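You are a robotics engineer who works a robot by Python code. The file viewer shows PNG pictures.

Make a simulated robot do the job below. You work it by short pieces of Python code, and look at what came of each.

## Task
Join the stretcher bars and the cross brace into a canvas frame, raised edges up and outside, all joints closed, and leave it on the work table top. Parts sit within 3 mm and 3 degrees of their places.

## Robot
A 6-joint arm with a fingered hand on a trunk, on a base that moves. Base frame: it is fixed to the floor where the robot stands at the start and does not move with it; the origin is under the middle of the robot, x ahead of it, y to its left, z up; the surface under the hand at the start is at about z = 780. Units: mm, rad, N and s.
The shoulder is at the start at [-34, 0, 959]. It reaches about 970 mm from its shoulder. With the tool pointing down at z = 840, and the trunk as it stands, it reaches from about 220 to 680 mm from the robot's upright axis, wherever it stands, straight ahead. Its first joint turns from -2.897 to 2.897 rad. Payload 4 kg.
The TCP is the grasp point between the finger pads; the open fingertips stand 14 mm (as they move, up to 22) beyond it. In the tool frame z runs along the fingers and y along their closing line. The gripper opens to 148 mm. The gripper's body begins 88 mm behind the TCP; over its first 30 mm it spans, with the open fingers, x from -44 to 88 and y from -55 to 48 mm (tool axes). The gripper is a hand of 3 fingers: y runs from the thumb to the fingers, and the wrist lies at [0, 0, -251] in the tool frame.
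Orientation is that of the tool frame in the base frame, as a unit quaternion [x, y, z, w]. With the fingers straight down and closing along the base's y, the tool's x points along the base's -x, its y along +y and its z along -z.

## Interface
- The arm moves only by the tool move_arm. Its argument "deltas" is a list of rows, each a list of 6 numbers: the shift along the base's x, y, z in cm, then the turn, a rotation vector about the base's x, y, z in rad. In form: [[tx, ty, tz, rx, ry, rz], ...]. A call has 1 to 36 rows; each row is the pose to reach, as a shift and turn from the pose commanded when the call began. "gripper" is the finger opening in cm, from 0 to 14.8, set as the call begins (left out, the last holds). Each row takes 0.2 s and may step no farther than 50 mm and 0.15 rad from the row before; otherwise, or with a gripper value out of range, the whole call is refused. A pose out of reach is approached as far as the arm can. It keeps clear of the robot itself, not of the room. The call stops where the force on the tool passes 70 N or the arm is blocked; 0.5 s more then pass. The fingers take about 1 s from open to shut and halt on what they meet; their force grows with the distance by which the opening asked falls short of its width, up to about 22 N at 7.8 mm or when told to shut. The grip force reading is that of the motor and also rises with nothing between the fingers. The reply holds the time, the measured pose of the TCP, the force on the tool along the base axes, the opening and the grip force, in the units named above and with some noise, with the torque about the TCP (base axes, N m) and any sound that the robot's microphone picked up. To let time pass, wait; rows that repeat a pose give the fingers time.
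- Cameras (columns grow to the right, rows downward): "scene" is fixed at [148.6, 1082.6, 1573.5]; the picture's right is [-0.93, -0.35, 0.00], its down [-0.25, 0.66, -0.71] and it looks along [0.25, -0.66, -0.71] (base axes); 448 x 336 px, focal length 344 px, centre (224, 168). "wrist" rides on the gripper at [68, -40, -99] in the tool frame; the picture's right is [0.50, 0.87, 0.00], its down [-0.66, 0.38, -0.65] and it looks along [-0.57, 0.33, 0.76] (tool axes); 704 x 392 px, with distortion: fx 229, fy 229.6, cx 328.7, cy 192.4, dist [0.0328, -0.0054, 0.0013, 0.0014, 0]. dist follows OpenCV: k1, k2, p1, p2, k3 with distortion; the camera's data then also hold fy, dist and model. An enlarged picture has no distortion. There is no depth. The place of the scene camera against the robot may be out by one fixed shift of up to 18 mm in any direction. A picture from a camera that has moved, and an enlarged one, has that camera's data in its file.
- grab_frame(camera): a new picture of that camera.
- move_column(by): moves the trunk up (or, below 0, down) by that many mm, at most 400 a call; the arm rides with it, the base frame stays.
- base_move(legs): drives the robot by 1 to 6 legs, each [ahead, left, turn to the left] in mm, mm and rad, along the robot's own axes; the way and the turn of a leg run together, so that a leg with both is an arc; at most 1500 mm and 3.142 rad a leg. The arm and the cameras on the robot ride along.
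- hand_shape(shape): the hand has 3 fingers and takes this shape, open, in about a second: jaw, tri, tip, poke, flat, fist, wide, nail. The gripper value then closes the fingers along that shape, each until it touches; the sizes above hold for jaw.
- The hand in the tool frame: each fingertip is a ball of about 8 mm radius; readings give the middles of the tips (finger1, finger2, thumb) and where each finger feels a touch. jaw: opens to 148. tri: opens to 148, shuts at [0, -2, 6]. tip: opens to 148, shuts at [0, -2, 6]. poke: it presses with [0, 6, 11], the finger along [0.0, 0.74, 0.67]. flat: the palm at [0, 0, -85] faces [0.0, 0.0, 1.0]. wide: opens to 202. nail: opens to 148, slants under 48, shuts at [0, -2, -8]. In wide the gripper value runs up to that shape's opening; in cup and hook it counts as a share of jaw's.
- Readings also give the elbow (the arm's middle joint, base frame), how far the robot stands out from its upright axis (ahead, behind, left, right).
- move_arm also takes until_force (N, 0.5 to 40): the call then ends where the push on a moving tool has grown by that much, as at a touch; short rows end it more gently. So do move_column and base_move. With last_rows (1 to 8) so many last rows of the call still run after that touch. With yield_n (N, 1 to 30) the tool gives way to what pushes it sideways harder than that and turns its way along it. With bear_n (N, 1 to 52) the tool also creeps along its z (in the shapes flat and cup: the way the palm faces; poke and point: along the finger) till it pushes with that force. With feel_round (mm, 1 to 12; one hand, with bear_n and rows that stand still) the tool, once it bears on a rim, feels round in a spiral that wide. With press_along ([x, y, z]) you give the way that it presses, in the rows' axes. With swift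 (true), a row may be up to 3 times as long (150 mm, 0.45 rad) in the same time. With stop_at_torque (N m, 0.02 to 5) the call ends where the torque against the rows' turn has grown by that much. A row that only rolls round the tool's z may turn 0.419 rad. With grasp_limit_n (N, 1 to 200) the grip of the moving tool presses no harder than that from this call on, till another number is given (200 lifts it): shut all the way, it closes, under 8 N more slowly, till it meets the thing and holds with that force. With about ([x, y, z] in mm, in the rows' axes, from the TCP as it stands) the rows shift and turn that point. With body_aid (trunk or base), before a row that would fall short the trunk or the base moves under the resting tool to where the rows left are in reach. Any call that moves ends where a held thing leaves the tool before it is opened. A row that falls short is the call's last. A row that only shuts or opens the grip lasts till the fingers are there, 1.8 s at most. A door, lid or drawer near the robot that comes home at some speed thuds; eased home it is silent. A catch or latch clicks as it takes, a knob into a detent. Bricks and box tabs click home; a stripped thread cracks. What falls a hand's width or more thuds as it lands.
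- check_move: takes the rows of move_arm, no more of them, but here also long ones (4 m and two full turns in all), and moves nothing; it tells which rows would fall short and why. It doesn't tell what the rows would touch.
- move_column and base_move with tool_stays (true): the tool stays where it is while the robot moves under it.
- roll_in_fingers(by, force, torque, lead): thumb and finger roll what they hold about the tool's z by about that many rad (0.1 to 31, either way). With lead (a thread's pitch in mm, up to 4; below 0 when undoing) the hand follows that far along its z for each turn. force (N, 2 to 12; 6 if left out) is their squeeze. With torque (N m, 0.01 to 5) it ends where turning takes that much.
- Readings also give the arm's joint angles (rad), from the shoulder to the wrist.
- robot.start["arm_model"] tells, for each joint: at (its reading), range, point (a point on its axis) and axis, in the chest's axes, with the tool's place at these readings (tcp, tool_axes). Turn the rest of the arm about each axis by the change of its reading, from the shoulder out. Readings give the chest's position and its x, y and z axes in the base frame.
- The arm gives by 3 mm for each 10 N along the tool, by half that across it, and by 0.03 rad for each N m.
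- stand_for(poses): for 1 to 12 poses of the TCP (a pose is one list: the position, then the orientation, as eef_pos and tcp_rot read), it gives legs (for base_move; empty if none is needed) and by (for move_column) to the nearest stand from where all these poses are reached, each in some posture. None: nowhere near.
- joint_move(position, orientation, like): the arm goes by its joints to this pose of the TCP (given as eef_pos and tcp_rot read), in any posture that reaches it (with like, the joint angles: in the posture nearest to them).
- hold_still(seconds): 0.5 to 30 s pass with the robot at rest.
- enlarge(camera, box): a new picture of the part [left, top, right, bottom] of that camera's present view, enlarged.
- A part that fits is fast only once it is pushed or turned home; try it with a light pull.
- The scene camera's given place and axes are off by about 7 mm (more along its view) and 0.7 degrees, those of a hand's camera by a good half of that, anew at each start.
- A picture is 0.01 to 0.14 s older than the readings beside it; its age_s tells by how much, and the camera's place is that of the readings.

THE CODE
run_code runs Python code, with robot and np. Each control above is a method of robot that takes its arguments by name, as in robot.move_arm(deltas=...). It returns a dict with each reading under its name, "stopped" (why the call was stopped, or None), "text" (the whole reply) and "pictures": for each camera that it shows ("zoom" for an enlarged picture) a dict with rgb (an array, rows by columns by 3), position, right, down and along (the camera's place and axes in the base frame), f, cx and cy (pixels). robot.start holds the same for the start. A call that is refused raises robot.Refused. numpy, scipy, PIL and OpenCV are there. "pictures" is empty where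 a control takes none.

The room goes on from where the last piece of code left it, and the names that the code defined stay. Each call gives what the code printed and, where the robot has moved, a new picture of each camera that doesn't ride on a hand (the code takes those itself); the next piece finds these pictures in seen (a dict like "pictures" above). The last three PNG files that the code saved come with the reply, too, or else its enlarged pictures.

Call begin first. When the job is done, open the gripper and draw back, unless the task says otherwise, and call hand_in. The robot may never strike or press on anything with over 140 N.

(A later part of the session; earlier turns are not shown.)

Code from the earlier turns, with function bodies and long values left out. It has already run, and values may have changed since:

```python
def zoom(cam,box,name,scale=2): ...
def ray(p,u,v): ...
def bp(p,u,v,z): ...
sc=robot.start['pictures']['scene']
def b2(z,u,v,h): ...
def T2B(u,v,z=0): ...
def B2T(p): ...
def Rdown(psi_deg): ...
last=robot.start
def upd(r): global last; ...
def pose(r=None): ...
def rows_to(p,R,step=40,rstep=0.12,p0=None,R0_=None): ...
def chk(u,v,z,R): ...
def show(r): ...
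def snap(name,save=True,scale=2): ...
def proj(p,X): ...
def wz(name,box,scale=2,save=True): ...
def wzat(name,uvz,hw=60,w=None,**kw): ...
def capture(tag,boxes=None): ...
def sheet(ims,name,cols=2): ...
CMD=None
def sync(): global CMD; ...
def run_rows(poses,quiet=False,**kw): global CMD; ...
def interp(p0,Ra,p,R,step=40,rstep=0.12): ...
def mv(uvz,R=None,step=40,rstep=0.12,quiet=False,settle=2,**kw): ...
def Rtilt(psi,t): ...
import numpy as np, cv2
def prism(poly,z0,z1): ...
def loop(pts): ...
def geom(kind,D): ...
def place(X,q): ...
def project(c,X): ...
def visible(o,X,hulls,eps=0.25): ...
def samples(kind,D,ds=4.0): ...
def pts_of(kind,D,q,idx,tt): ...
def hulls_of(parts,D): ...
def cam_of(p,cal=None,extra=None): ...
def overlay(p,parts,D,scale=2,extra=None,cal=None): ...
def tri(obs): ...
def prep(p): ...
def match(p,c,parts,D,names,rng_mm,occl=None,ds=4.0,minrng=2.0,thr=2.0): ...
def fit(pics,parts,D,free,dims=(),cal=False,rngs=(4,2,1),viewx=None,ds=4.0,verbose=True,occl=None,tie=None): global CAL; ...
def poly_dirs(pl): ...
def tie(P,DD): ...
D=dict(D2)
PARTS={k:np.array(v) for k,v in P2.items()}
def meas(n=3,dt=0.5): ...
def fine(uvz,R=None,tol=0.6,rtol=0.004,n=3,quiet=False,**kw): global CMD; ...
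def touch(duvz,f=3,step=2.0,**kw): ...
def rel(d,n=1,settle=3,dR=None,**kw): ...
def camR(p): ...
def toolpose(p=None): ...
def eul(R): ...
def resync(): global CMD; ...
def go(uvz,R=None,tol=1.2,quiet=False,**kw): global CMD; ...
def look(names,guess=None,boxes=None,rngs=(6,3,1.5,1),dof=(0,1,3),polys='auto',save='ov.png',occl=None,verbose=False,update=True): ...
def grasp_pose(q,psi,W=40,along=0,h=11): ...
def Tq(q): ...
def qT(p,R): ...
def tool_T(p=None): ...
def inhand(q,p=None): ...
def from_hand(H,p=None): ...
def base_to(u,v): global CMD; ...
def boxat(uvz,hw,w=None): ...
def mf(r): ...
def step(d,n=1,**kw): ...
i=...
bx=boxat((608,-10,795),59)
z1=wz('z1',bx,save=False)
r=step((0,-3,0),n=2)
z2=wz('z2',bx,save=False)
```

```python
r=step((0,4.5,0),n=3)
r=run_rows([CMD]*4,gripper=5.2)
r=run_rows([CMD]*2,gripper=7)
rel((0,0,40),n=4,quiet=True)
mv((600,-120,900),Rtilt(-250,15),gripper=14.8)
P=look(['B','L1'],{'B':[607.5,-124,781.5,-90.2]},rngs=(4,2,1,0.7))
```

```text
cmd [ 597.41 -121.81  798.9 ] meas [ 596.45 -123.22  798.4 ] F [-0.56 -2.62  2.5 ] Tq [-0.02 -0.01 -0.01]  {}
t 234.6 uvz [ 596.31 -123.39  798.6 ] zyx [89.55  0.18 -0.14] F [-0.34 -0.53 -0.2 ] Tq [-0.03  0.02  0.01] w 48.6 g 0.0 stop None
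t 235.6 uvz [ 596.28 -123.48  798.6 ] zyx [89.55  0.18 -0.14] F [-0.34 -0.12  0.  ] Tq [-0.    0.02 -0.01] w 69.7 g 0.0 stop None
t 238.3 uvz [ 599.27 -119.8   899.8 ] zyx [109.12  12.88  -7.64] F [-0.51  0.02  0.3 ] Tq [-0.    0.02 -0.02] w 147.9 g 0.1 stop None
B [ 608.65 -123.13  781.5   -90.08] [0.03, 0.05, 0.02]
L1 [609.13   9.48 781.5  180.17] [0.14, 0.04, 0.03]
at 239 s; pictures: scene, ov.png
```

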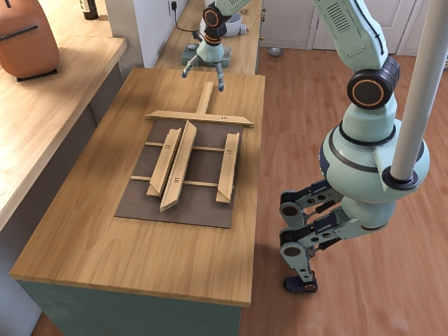

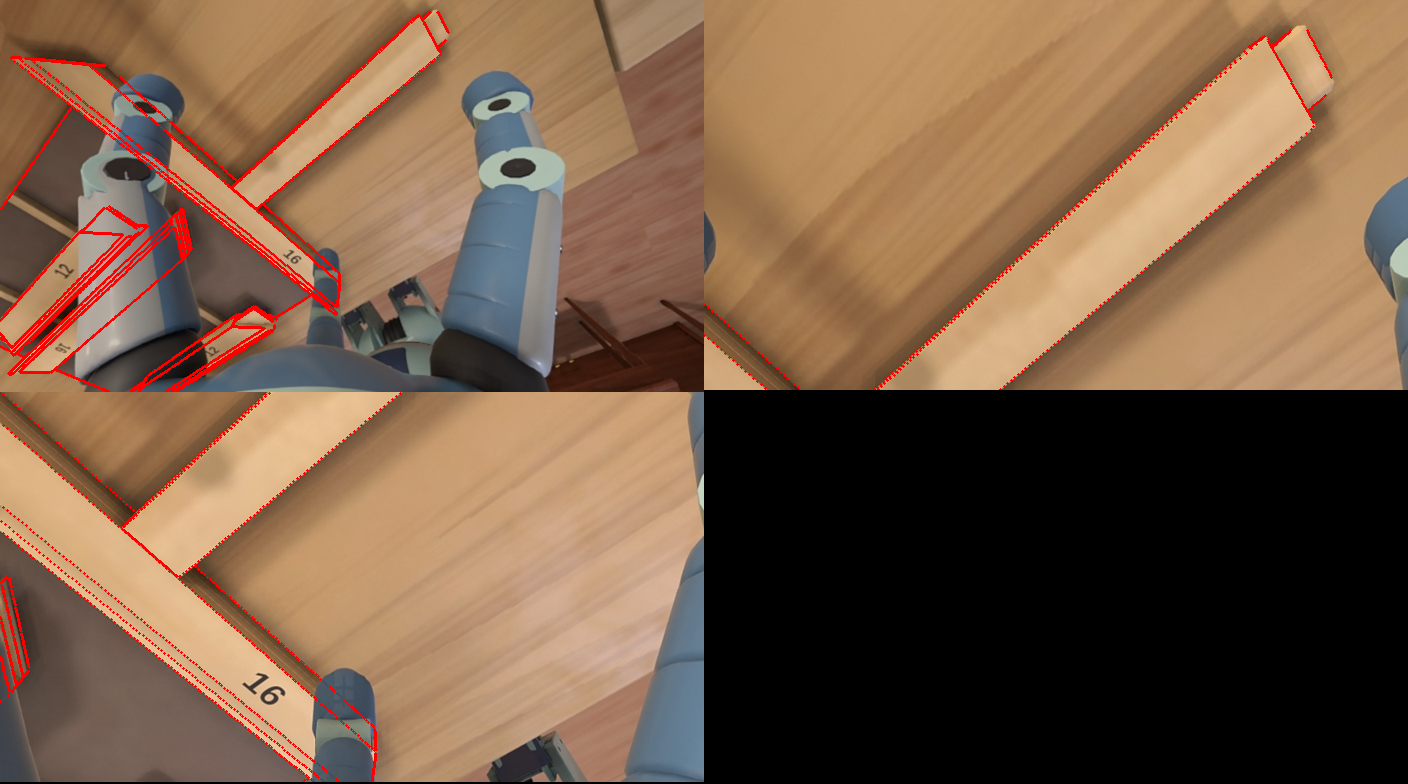

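```python
mv((600,0,920),Rdown(-180),quiet=True)
mv((640,320,900),Rdown(-95))
P=look(['S2','L2'],rngs=(4,2,1,0.7))
q=PARTS['S2']
mv((q[0]+3-41,252,860),Rdown(-90),quiet=True)
go((q[0]+3-41,252,836))
r=touch((0,0,-16),f=2.0,step=1.0)
r=step((0,0,-0.7)); print(r.get('touch'))
```

```text
t 244.8 uvz [639.56 320.14 898.3 ] zyx [-95.34  -0.25   0.06] F [0.99 0.27 0.3 ] Tq [-0.01 -0.01  0.  ] w 147.9 g 0.1 stop None
S2 [676.16 253.84 796.25 -90.06] [0.03, 0.03, 0.02]
L2 [622.77 255.17 796.25  90.14] [0.02, 0.2, 0.01]
at [637.81 251.75 834.69] [-89.98   0.34  -0.04] w 147.9 g 0.1 F [-0.29  0.07  0.7 ]
t 251.8 uvz [638.53 249.15 824.6 ] zyx [-90.13   0.25  -0.05] F [-0.53 -0.07  1.2 ] Tq [-0.04 -0.05 -0.03] w 147.9 g 0.0 stop stopped in row 14: the force on the tool changed by as much as was asked; the commanded pose now lies on the row's line, as far along as the tool got
cmd [638.53 249.15 823.9 ] meas [638.63 249.13 824.5 ] F [ 0.23 -0.05  2.48] Tq [-0.08 -0.09  0.01]  {}
[[70.5, 40.7, 13.5], [-71.3, 42.1, 13.1], None]
at 253 s; pictures: scene, ov.png
```

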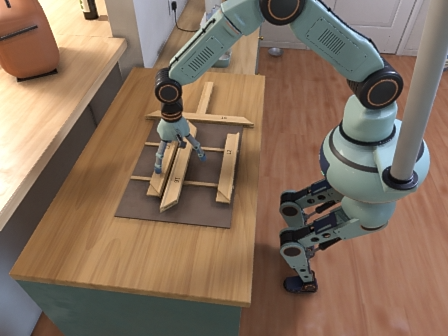

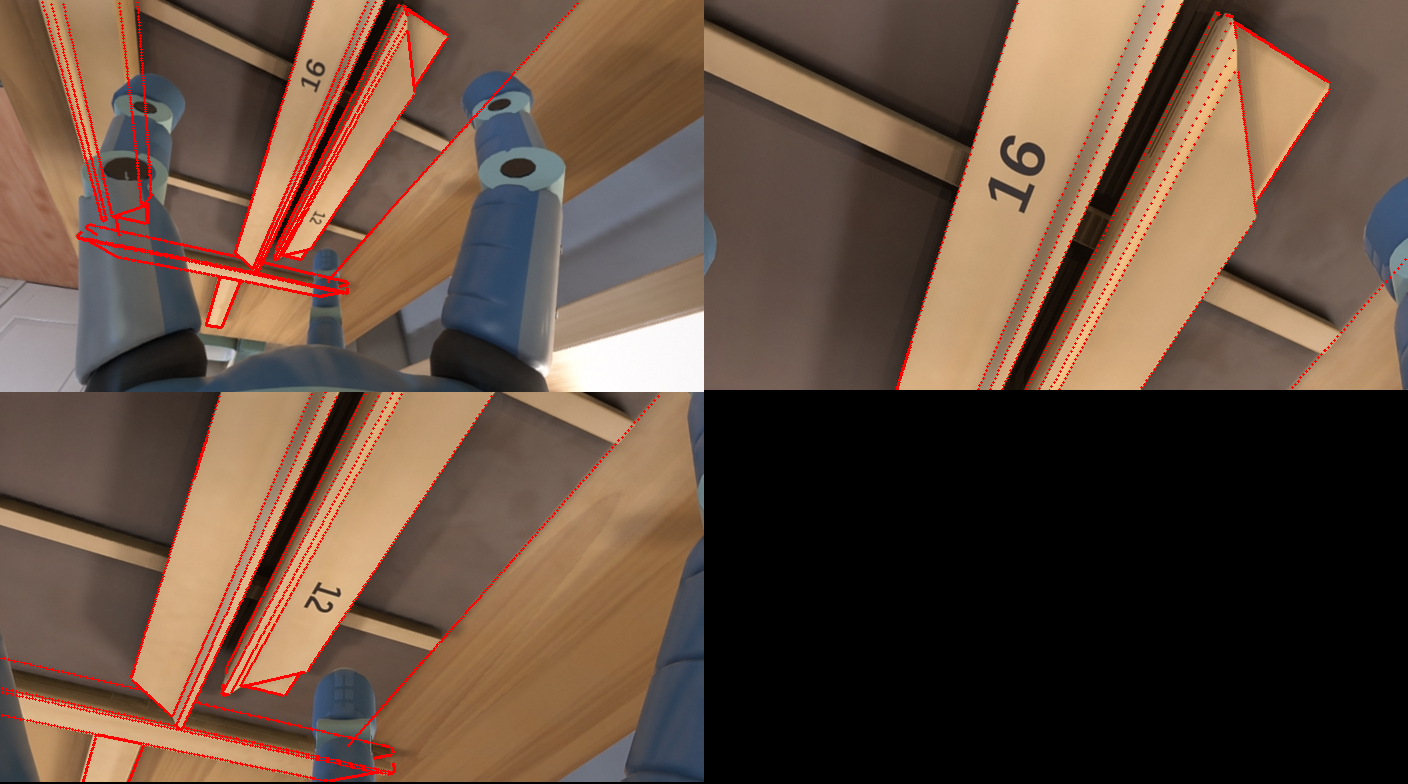

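```python
r=step((13,0,0),n=6); print(r.get('touch'))
r=step((13,0,0),n=6); print(r.get('touch'))
rel((0,0,40),n=3,quiet=True)
mv((660,230,900),Rdown(0),quiet=True)
mv((690,190,900),Rdown(70))
P=look(['S2','L2'],{'S2':PARTS['S2']+[24,0,0,0]},rngs=(6,3,1,0.7))
print(chk(693,252,813,Rdown(90))['text'])
```

```text
cmd [651.53 249.15 823.9 ] meas [652.92 251.   825.  ] F [-1.48  0.47  3.22] Tq [-0.05 -0.16 -0.01]  {}
[[71.5, 41.1, 12.4], [-70.8, 40.9, 12.6], None]
cmd [664.53 249.15 823.9 ] meas [665.07 250.94 823.4 ] F [-0.14 -0.31 -0.04] Tq [-0.    0.02 -0.01]  {}
None
t 264.0 uvz [690.57 193.6  899.8 ] zyx [70.22 -0.07  0.25] F [-0.12  0.75 -0.3 ] Tq [-0.02  0.01  0.01] w 147.9 g 0.0 stop None
S2 [696.95 252.51 796.25 -90.03] [0.14, 0.32, 0.1]
L2 [623.43 253.94 796.25  90.11] [0.03, 0.31, 0.02]
every row is in reach
fingertips at the last pose, as now bent (base frame): [[588.0, 333.0, 808.0], [552.0, 471.0, 807.0], [690.0, 432.0, 808.0]]
at 264 s; pictures: scene, ov.png
```

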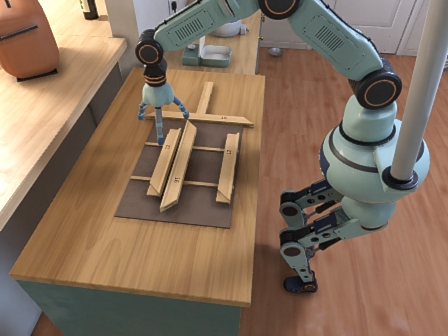

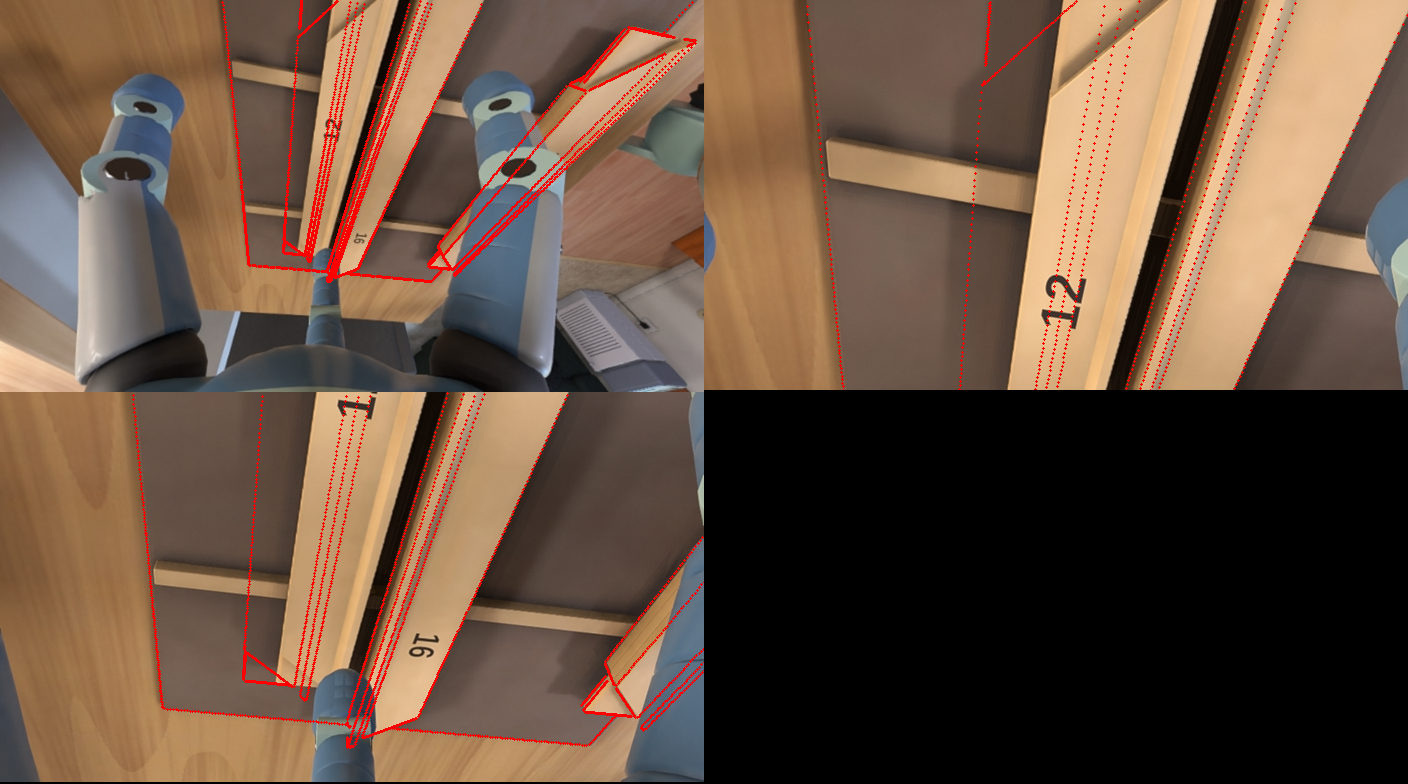

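```python
P=look(['S2','L2'],{'S2':[676.5,253,796.25,-90.05]},rngs=(4,2,1,0.7),save=None)
uc=(PARTS['S2'][0]+PARTS['L2'][0])/2; print(uc)
mv((640,252,890),Rdown(-10),quiet=True)
mv((uc-41+0.5,252,860),Rdown(-90),quiet=True)
go((uc-41+0.5,252,838))
r=touch((0,0,-20),f=2.0,step=1.0)
r=step((0,0,-0.3)); print(r.get('touch'),r['fingertips'])
w=snap('a3')
```

```text
S2 [677.02 252.1  796.25 -90.08] [0.03, 0.07, 0.02]
L2 [623.47 253.89 796.25  90.1 ] [0.03, 0.31, 0.02]
650.2466827759724
at [609.75 253.22 837.32] [-89.81   0.25   0.08] w 147.9 g 0.0 F [0.15 0.17 0.4 ]
t 276.3 uvz [608.42 253.62 826.4 ] zyx [-89.88   0.14   0.18] F [ 0.05 -1.04  0.9 ] Tq [-0.06  0.    0.05] w 147.8 g 0.1 stop stopped in row 13: the force on the tool changed by as much as was asked; the commanded pose now lies on the row's line, as far along as the tool got
cmd [608.42 253.62 826.1 ] meas [608.42 253.62 826.4 ] F [0.03 0.01 0.89] Tq [-0.04 -0.02  0.01]  {}
[None, [-74.9, 48.6, 12.2], None] [[70.2, 40.2, 5.9], [-71.3, 41.3, 5.8], [0.7, -82.6, 6.0]]
at 277 s; pictures: scene, a3.png
```

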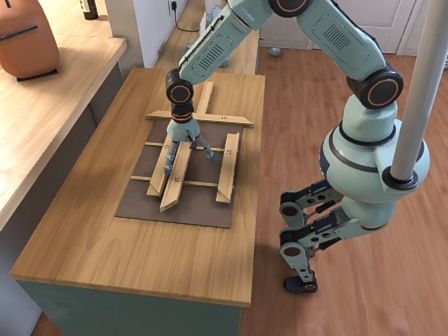

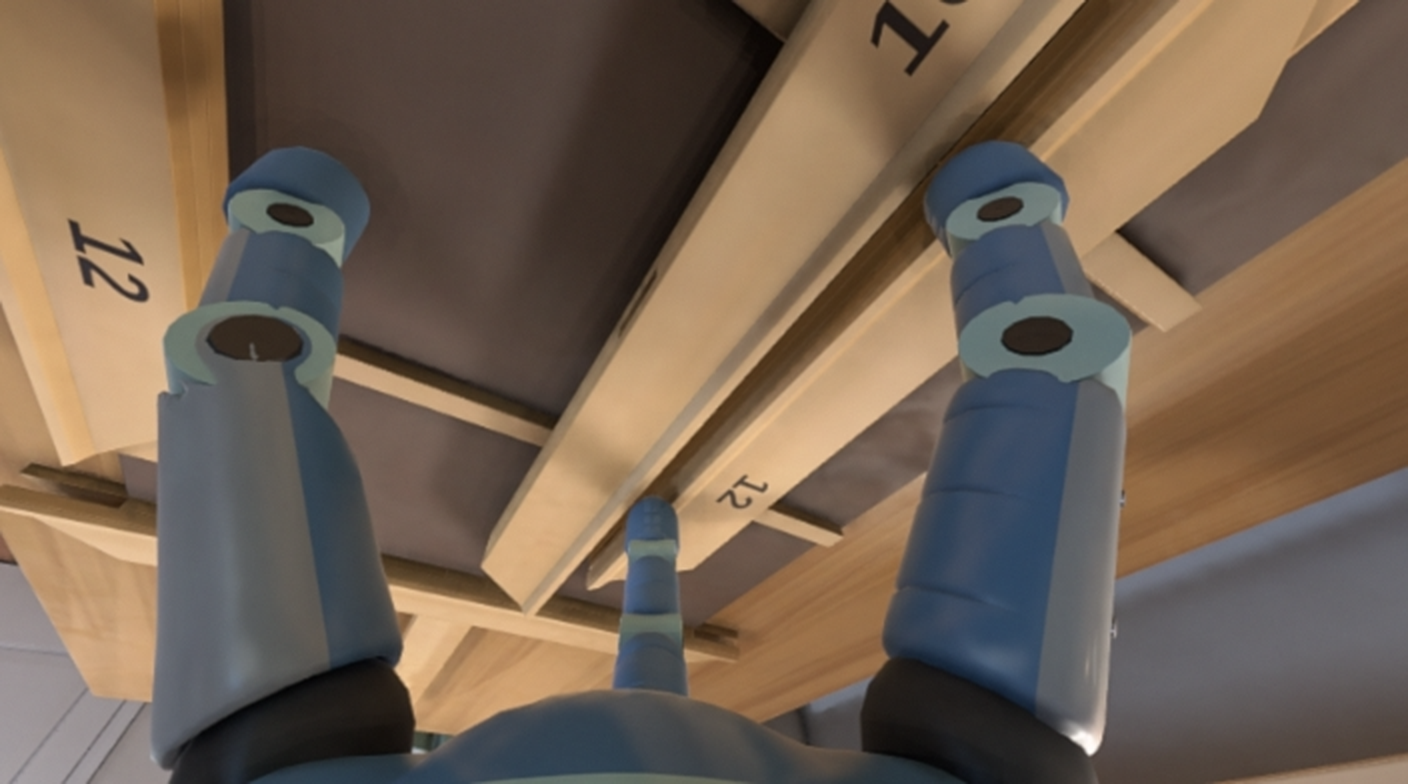

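```python
for d in [(3,0,-0.5),(3,0,-1.5),(3,0,-2.5),(4,0,-3),(11,0,0)]:
    r=step(d,n=3,until_force=5); print(r.get('touch'))
    if r['stopped']: break
w=snap('a3')
```

```text
cmd [611.42 253.62 825.6 ] meas [611.79 251.85 826.9 ] F [-0.88 -0.46  2.17] Tq [-0.12 -0.09 -0.02]  {}
[[73.2, 45.8, 11.7], [-75.5, 46.4, 12.5], None]
cmd [615.62 252.33 826.8 ] meas [615.62 252.33 826.8 ] F [-2.34 -0.11  7.06] Tq [-0.13 -0.1  -0.01] stopped in row 5: the force on the tool changed by as much as was asked; the commanded pose now lies on the row's line, as far along as the tool got {}
[None, [-72.4, 45.1, 11.9], None]
at 280 s; pictures: scene, a3.png
```

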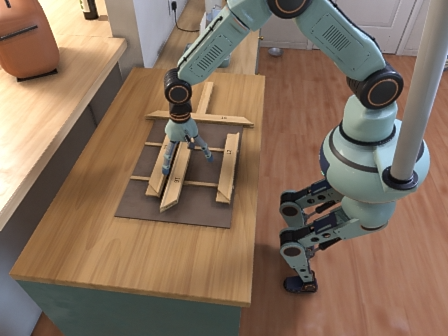

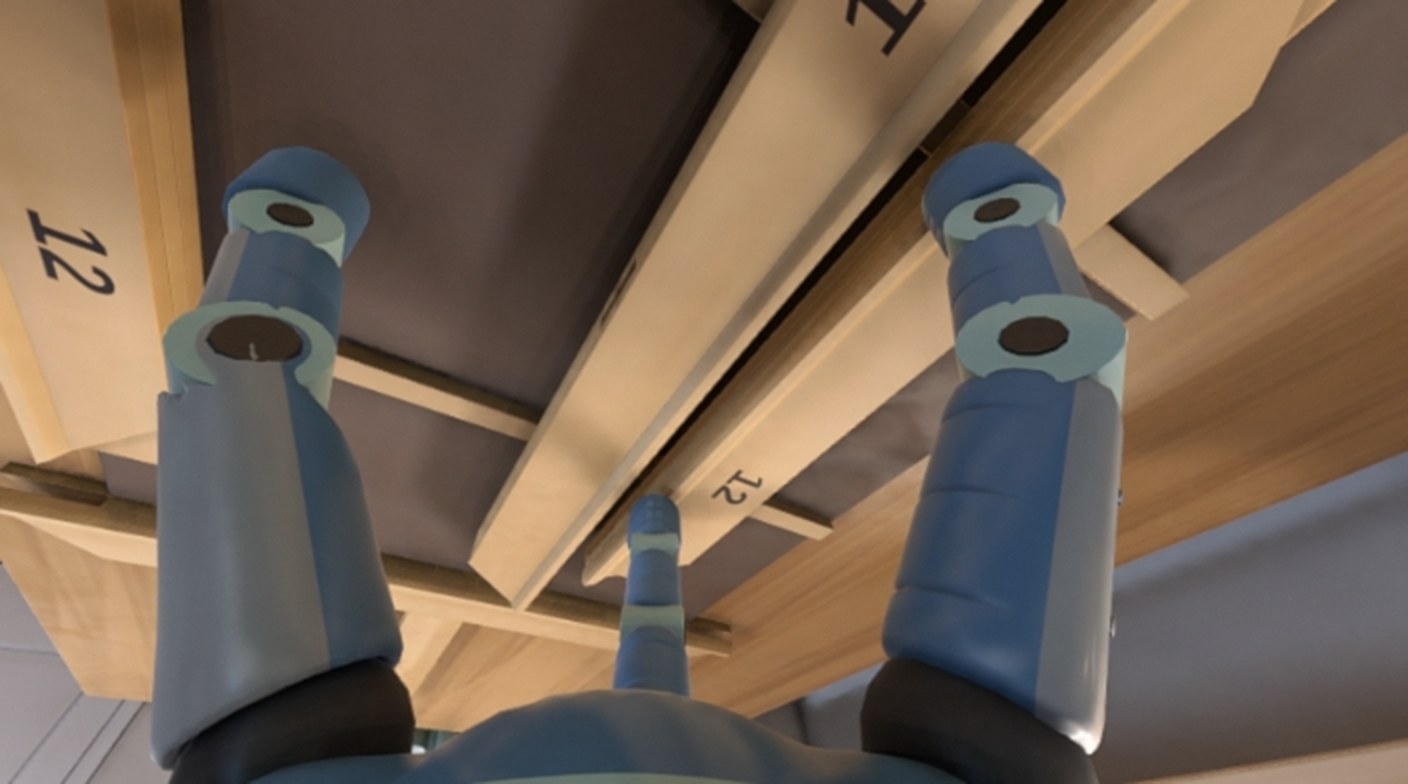

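```python
step((-4,0,1.5),n=2)
step((0,0,25),n=2)
P=look(['S2','L2'],{'S2':PARTS['S2']+[2,0,0,0]},rngs=(4,2,1,0.7))
```

```text
cmd [611.62 252.33 828.3 ] meas [612.1 252.7 826.8] F [-0.39 -0.11  0.27] Tq [-0.03 -0.01  0.02]  {}
cmd [611.62 252.33 853.3 ] meas [612.88 253.33 851.7 ] F [0.13 0.27 0.35] Tq [-0.02 -0.    0.  ]  {}
S2 [679.45 253.27 796.25 -90.05] [0.04, 0.2, 0.03]
L2 [622.96 255.84 796.25  90.13] [0.02, 0.14, 0.02]
at 283 s; pictures: scene, ov.png
```

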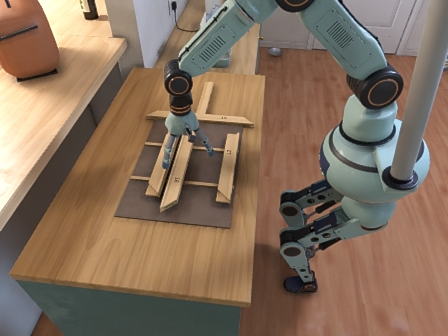

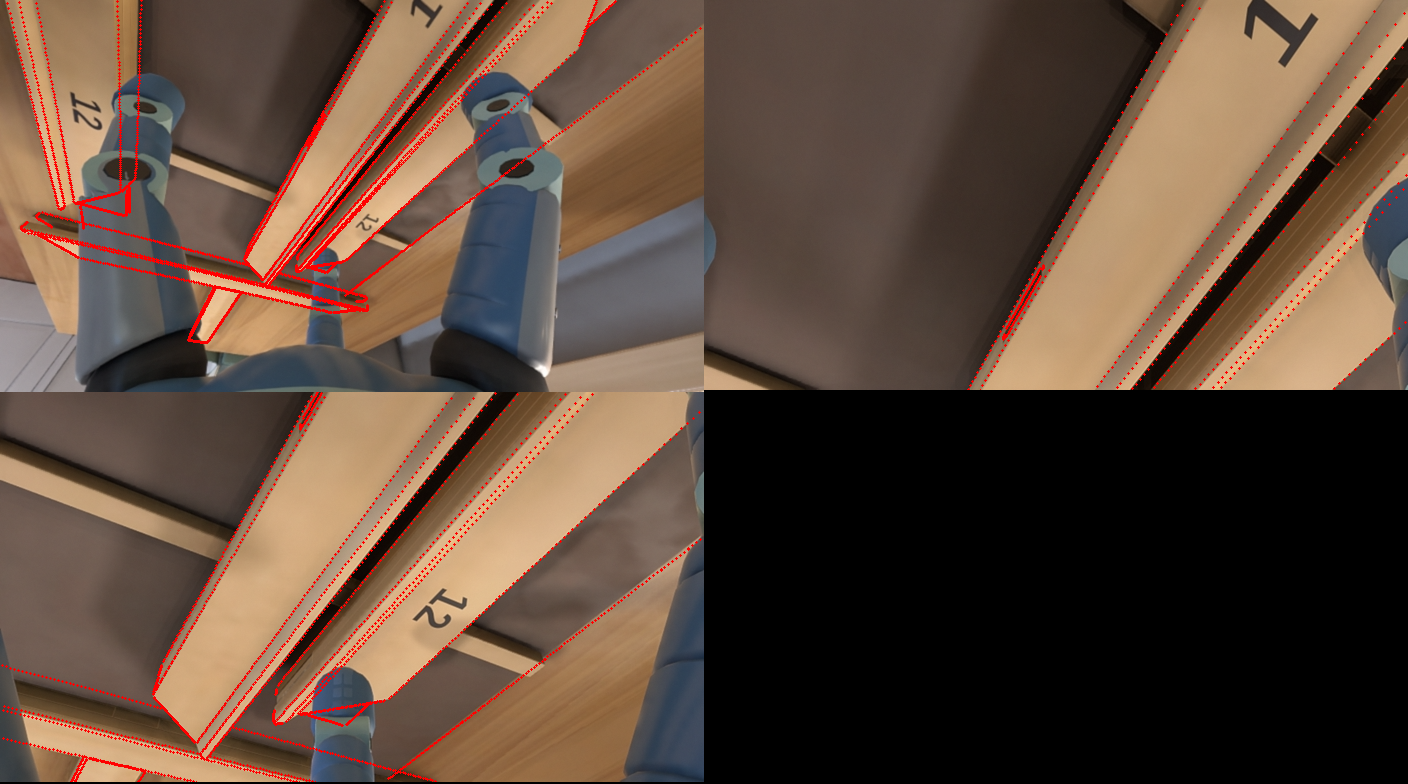

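```python
go((607.8,253,835))
r=touch((0,0,-18),f=2.5,step=1.0); print(r.get('touch'))
r=step((0,0,0.3)); print(r.get('touch'),r['fingertips'])
for d in [(3,0,0),(3,0,0)]:
    r=step(d,n=3,until_force=4); print(r.get('touch'))
    if r['stopped']: break
w=snap('a3')
```

```text
at [607.51 253.47 834.55] [-89.91   0.07   0.53] w 147.8 g 0.1 F [-0.07  0.12  0.1 ]
t 288.9 uvz [608.68 251.8  817.2 ] zyx [-89.97   0.1    0.5 ] F [ 1.12 -0.07  1.2 ] Tq [-0.03  0.01  0.02] w 147.8 g 0.1 stop None
None
cmd [607.8 253.  817.3] meas [608.78 251.78 817.3 ] F [ 0.8  -0.2   0.26] Tq [-0.01 -0.01  0.01]  {}
None [[70.2, 40.2, 5.9], [-70.5, 40.8, 6.5], [0.7, -82.6, 6.0]]
cmd [610.8 253.  817.3] meas [611.93 252.02 816.2 ] F [-0.65 -0.17 -0.28] Tq [0.01 0.01 0.01]  {}
None
cmd [613.8 253.  817.3] meas [615.11 251.94 818.3 ] F [-0.45  0.17 -0.15] Tq [ 0.05 -0.    0.03]  {}
None
at 293 s; pictures: scene, a3.png
```

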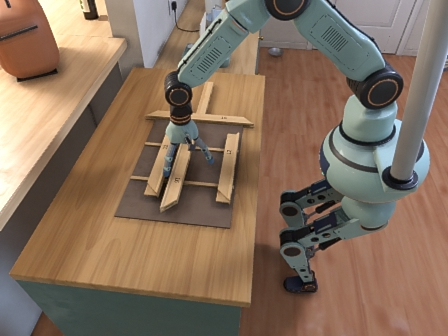

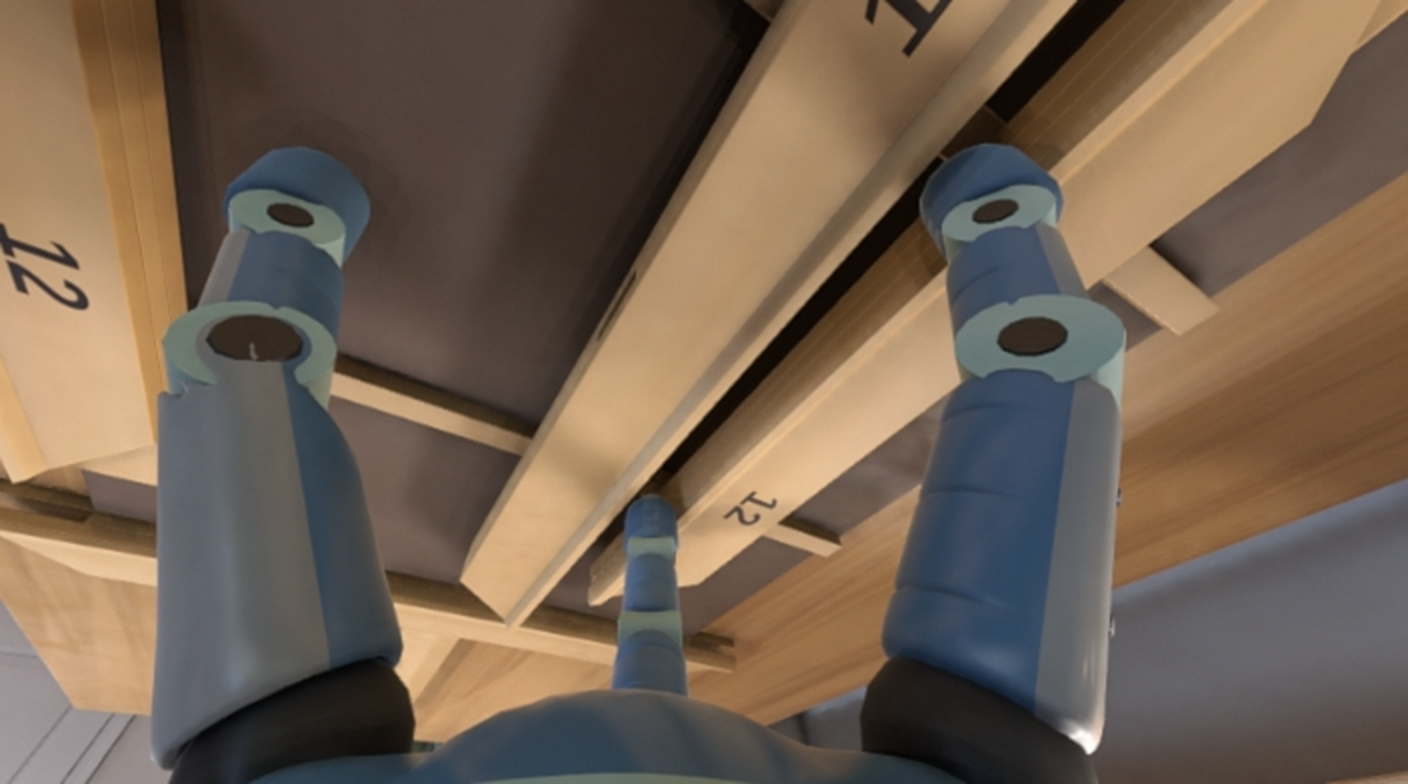

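```python
r=step((20,0,0),n=7,until_force=4)
step((-4,0,0)); rel((0,0,60),n=4,quiet=True)
mv((660,230,900),Rdown(0),quiet=True)
mv((700,180,900),Rdown(75))
P=look(['S2','L2'],{'S2':[706,253,796.25,-90]},rngs=(6,3,1,0.7))
```

```text
cmd [633.8 253.  817.3] meas [634.2  251.99 819.5 ] F [-0.09  0.08  0.02] Tq [ 0.04 -0.   -0.01]  {}
cmd [629.8 253.  817.3] meas [629.56 251.61 818.3 ] F [ 0.13  0.11 -0.32] Tq [-0.    0.03  0.01]  {}
t 303.2 uvz [702.49 180.3  898.6 ] zyx [74.93  0.33  0.16] F [-0.44  0.32 -0.5 ] Tq [-0.    0.02 -0.02] w 147.8 g 0.0 stop None
S2 [703.05 252.5  796.25 -90.12] [0.02, 0.04, 0.01]
L2 [621.77 253.89 796.25  89.85] [0.04, 0.26, 0.02]
at 304 s; pictures: scene, ov.png
```

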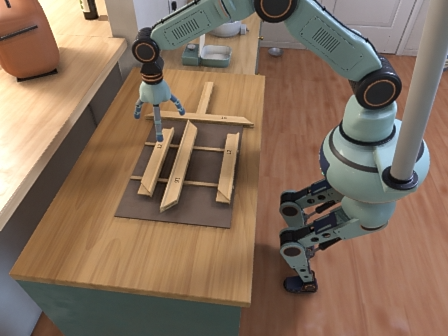

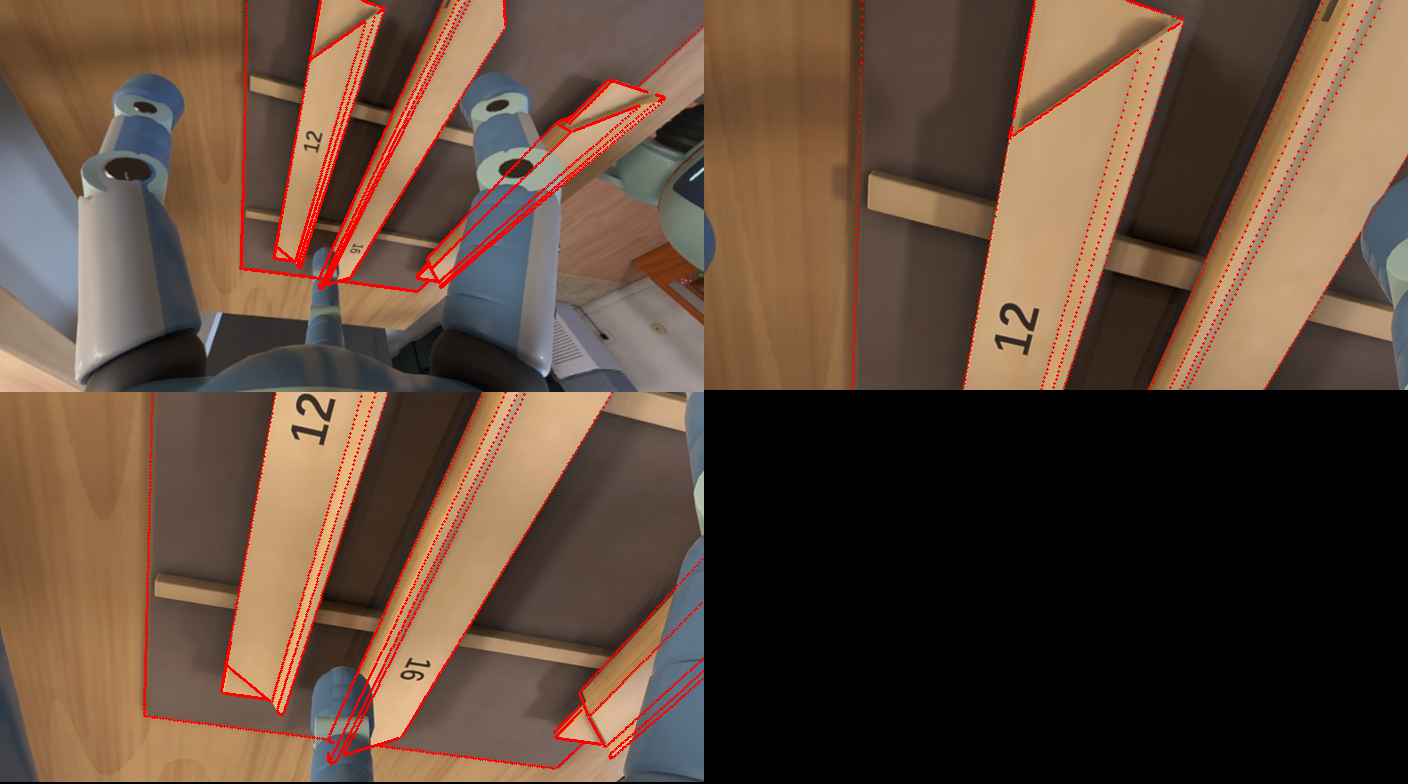

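```python
print('knee',[B2T(bp(sc,280,243,h)) for h in (400,500)])
def pick(name,psi,W=40,along=0,op=7.4,f=6):
    g,R=grasp_pose(PARTS[name],psi,W=W+2,along=along,h=11); print('g',g)
    mv((g[0],g[1],865),R,gripper=op,quiet=True)
    go((g[0],g[1],836),R)
    r=mv(g,R,step=4,until_force=4)
    if r['stopped']: return None
    go(g,R,tol=1.5)
    r=run_rows([CMD]*5,gripper=0,grasp_limit_n=f); r=run_rows([CMD]*3,quiet=True); print(r['fingertips'],r.get('touch'),r.get('mean force'))
    P=look([name],rngs=(3,2,1),save='ov.png',update=False); H=inhand(P[name],look.ps[0]); print('inhand',H[0],H[1].as_euler('ZYX',degrees=True))
    return H
HS=pick('S2',89.9)
if HS is not None:
    r=rel((0,0,20),n=4); r=rel((0,0,55),n=3); print(r.get('mean force'),r['fingertips'])
```

```text
knee [array([275.33, 240.22, 400.  ]), array([286.63, 306.14, 500.  ])]
g [693.38 252.52 813.25]
at [693.12 251.72 835.09] [89.96  0.06  0.19] w 74.2 g 0.2 F [ 0.    0.41 -0.1 ]
t 309.4 uvz [694.68 251.44 813.6 ] zyx [89.87  0.07  0.09] F [0.27 0.24 0.1 ] Tq [-0.    0.02 -0.01] w 74.2 g 0.1 stop None
at [692.92 251.31 814.15] [89.94  0.02  0.23] w 74.2 g 0.0 F [-0.19 -0.36 -0.2 ]
t 313.8 uvz [691.56 251.71 813.7 ] zyx [89.87  0.07  0.09] F [-0.27 -1.07  0.4 ] Tq [0.01 0.01 0.02] w 51.2 g 6.4 stop None
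[[25.0, 15.7, 5.1], [-24.8, 14.9, 4.3], [-0.3, -37.0, 5.9]] [[25.2, 8.9, 4.8], [-24.4, 9.2, 5.2], [0.0, -31.4, 6.1]] [-0.5, -0.35, 0.48]
S2 [705.62 253.42 796.25 -90.06] [0.02, 0.14, 0.02]
inhand [ -2.44 -11.64  17.88] [   0.05    0.01 -179.76]
t 316.6 uvz [693.54 251.83 832.6 ] zyx [89.87  0.07  0.09] F [ 0.32  0.02 -1.1 ] Tq [ 0.    0.   -0.02] w 50.9 g 6.1 stop None
t 318.0 uvz [693.18 253.67 888.8 ] zyx [89.87  0.07  0.09] F [-0.19 -0.36  0.1 ] Tq [ 0.    0.04 -0.02] w 50.9 g 5.7 stop None
[-0.27, 0.24, -0.63] [[25.0, 15.7, 5.1], [-26.0, 15.2, 5.6], [-0.3, -37.0, 5.9]]
at 318 s; pictures: scene, ov.png
```

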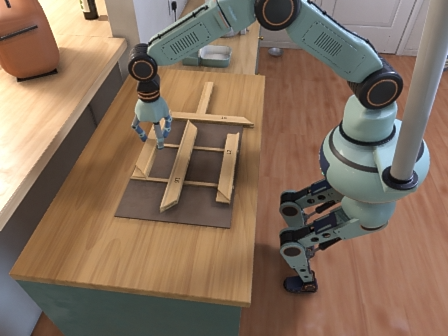

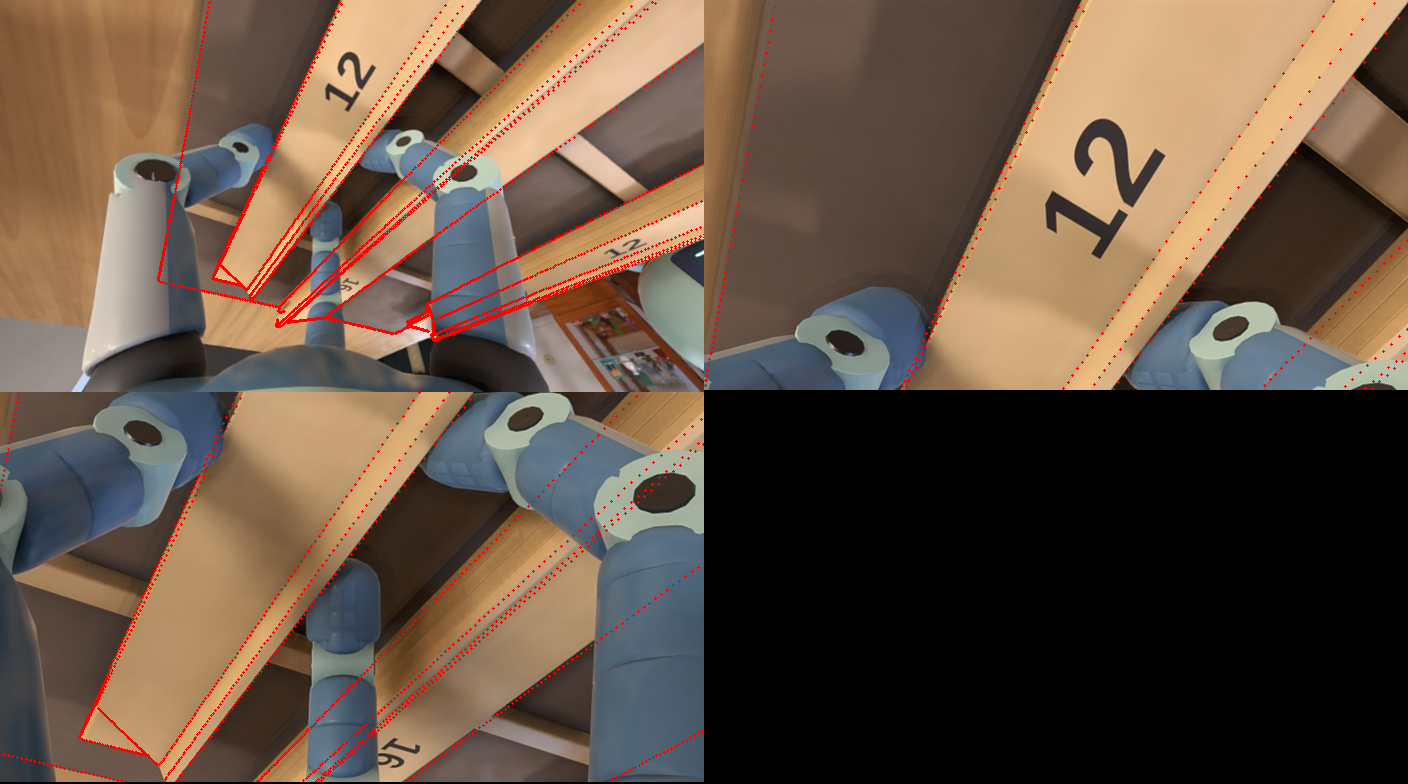

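```python
mv((660,200,888),Rdown(0),step=25,rstep=0.08,quiet=True)
mv((660,150,888),Rdown(-90),step=25,rstep=0.08)
base_to(140,-130)
print(chk(806,-175,799,Rdown(-90))['text']); print(chk(806,-120,799,Rdown(-90))['text']); print(chk(806,-175,850,Rdown(-90))['text'])
print(last['text'])
```

```text
t 327.0 uvz [659.16 149.42 888.4 ] zyx [-90.29   0.27  -0.21] F [-0.19  0.46 -1.1 ] Tq [ 0.04 -0.   -0.01] w 50.2 g 5.7 stop None
t 333.7 uvz [679.65 -71.94 887.9 ] zyx [-90.04   0.27  -0.21] F [ 0.22  0.46 -0.1 ] Tq [-0.04 -0.03 -0.03] w 50.2 g 6.0 stop stopped in leg 1: the robot was blocked (the scanner: something stands in the base's way); the commanded pose is now the measured one
base [136.06 -91.3 ] 0.2812406577836639
every row is in reach
fingertips at the last pose, as now bent (base frame): [[833.0, 55.0, 794.0], [846.0, 5.0, 793.0], [789.0, 18.0, 793.0]]
every row is in reach
fingertips at the last pose, as now bent (base frame): [[820.0, 108.0, 794.0], [832.0, 59.0, 793.0], [776.0, 71.0, 793.0]]
every row is in reach
fingertips at the last pose, as now bent (base frame): [[833.0, 55.0, 845.0], [846.0, 5.0, 844.0], [789.0, 18.0, 844.0]]
clock: 334.2
eef_pos: [676.7, 95.8, 887.9]
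tcp_rot: [0.615, 0.788, 0.0, -0.003]
ft_force: [-0.4, 0.0, -1.1]
mean force: [0.57, 0.22, -1.18]
wrist_torque: [-0.01, -0.02, 0.01]
width: 50.2
grip_force: 6.3
shape: jaw
fingertips: [[25.0, 15.7, 5.1], [-25.8, 14.4, 6.5], [-0.3, -37.0, 5.9]]
touch: [[24.8, 9.1, 5.2], [-26.0, 8.7, 6.0], [0.4, -30.8, 6.1]]
joint angles: [-0.035, 0.555, 0.0, 1.468, -0.003, 0.944, 0.042]
elbow: [387.1, 7.8, 1310.0]
trunk travel left (down, up): [-210.0, 107.0]
robot x, y, heading: [154.2, -55.4, 0.251]
stands out: [592.0, 306.0, 340.0, 260.0]
chest position: [93.0, -74.8, 1062.9]
chest axes: [[0.9536, 0.2449, -0.1752], [-0.2487, 0.9686, 0.0], [0.1697, 0.0436, 0.9845]]
stops so far: 1
at 334 s; pictures: scene
```

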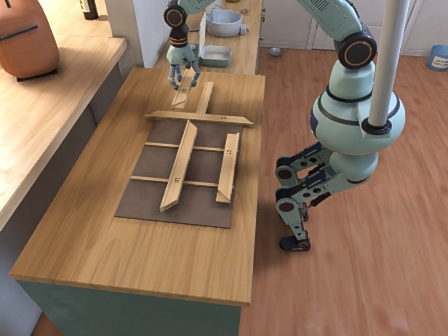

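```python
mv((760,20,880),Rdown(-90))
PARTS['S2']=from_hand(HS)
P=look(['L1','B'],rngs=(4,2,1,0.7),update=False)
```

```text
t 335.8 uvz [760.2   19.28 881.5 ] zyx [-89.97   0.09  -0.07] F [-0.27 -0.24 -1.  ] Tq [-0.01 -0.01  0.01] w 50.2 g 6.0 stop None
L1 [609.7    7.74 781.5  179.93] [7.07, 0.13, 0.09]
B [ 606.29 -125.29  781.5   -90.08] [0.1, 0.24, 0.08]
at 336 s; pictures: scene, ov.png
```

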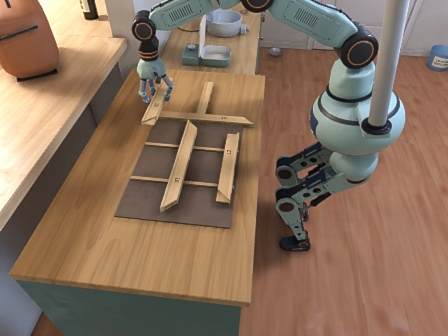

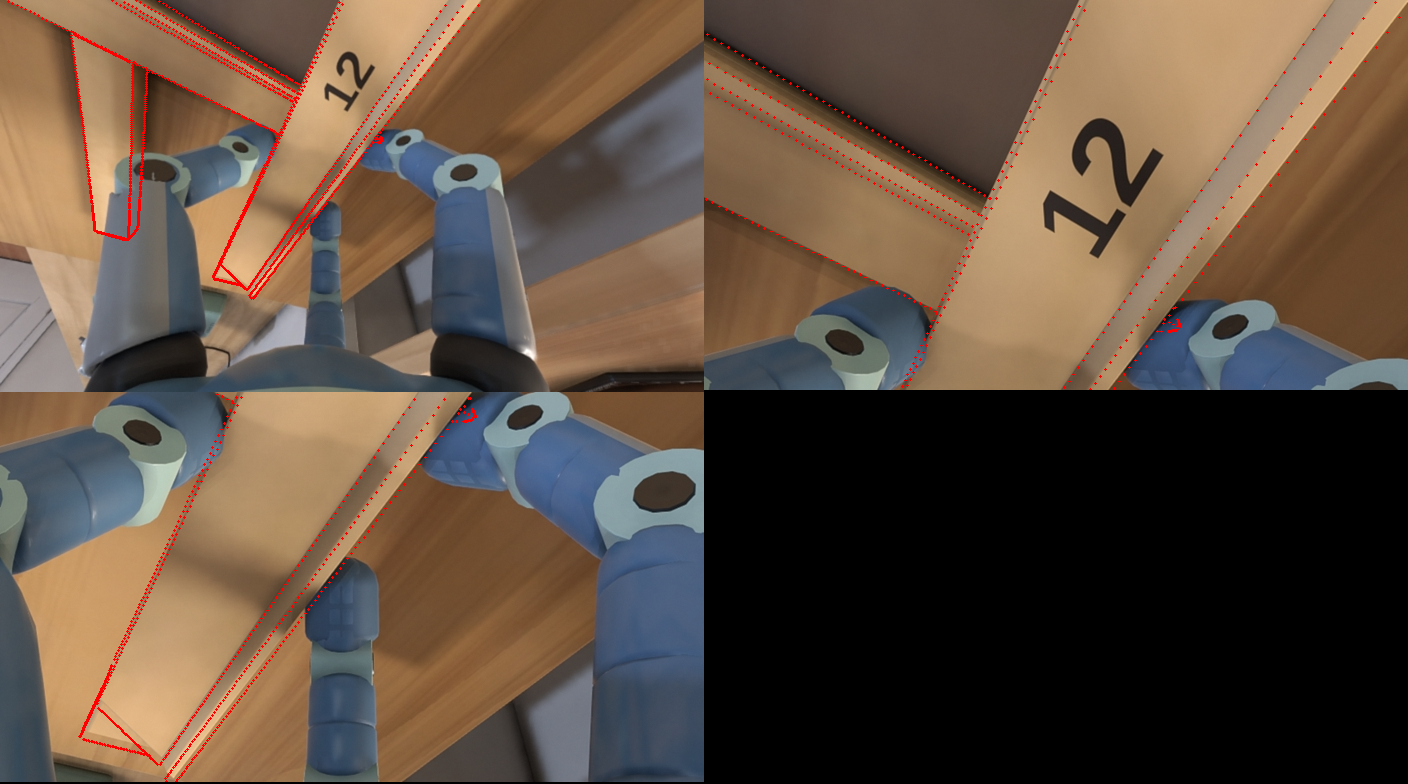

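```python
mv((805,-178,860),Rdown(-90),step=25,quiet=True)
go((805,-178,812),step=15)
r=touch((0,0,-18),f=1.5,step=1.0)
r=step((0,0,-0.7)); print(r['fingertips'])
def scz(box):
    z=dict(robot.enlarge(camera='scene',box=box)['pictures']['zoom']); z['scene']=True; z['grp']='s'; return z
PARTS['S2']=from_hand(HS)[:4]; PARTS['S2'][2]=781.5; print(PARTS['S2'])
zs=[scz([135,70,210,126]),scz([185,80,260,136]),scz([140,110,250,192]),scz([110,150,250,255])]
sheet([overlay(z,PARTS,D,1.5) for z in zs],'s1.png')
```

```text
at [ 806.01 -178.18  812.29] [-89.96   0.2    0.03] w 50.2 g 6.3 F [-0.19  0.46 -0.9 ]
t 344.7 uvz [ 804.54 -175.28  799.9 ] zyx [-89.97   0.16   0.02] F [-0.1   0.02  0.5 ] Tq [-0.06 -0.02  0.  ] w 50.5 g 5.1 stop stopped in row 14: the force on the tool changed by as much as was asked; the commanded pose now lies on the row's line, as far along as the tool got
cmd [ 804.54 -175.28  799.2 ] meas [ 804.47 -175.16  799.6 ] F [0.09 0.19 1.5 ] Tq [-0.03  0.01 -0.03]  {}
[[25.0, 15.7, 5.1], [-26.2, 15.2, 5.4], [-0.3, -37.0, 5.9]]
[ 794.02 -178.16  781.5    89.93]
at 346 s; pictures: scene, s1.png
```

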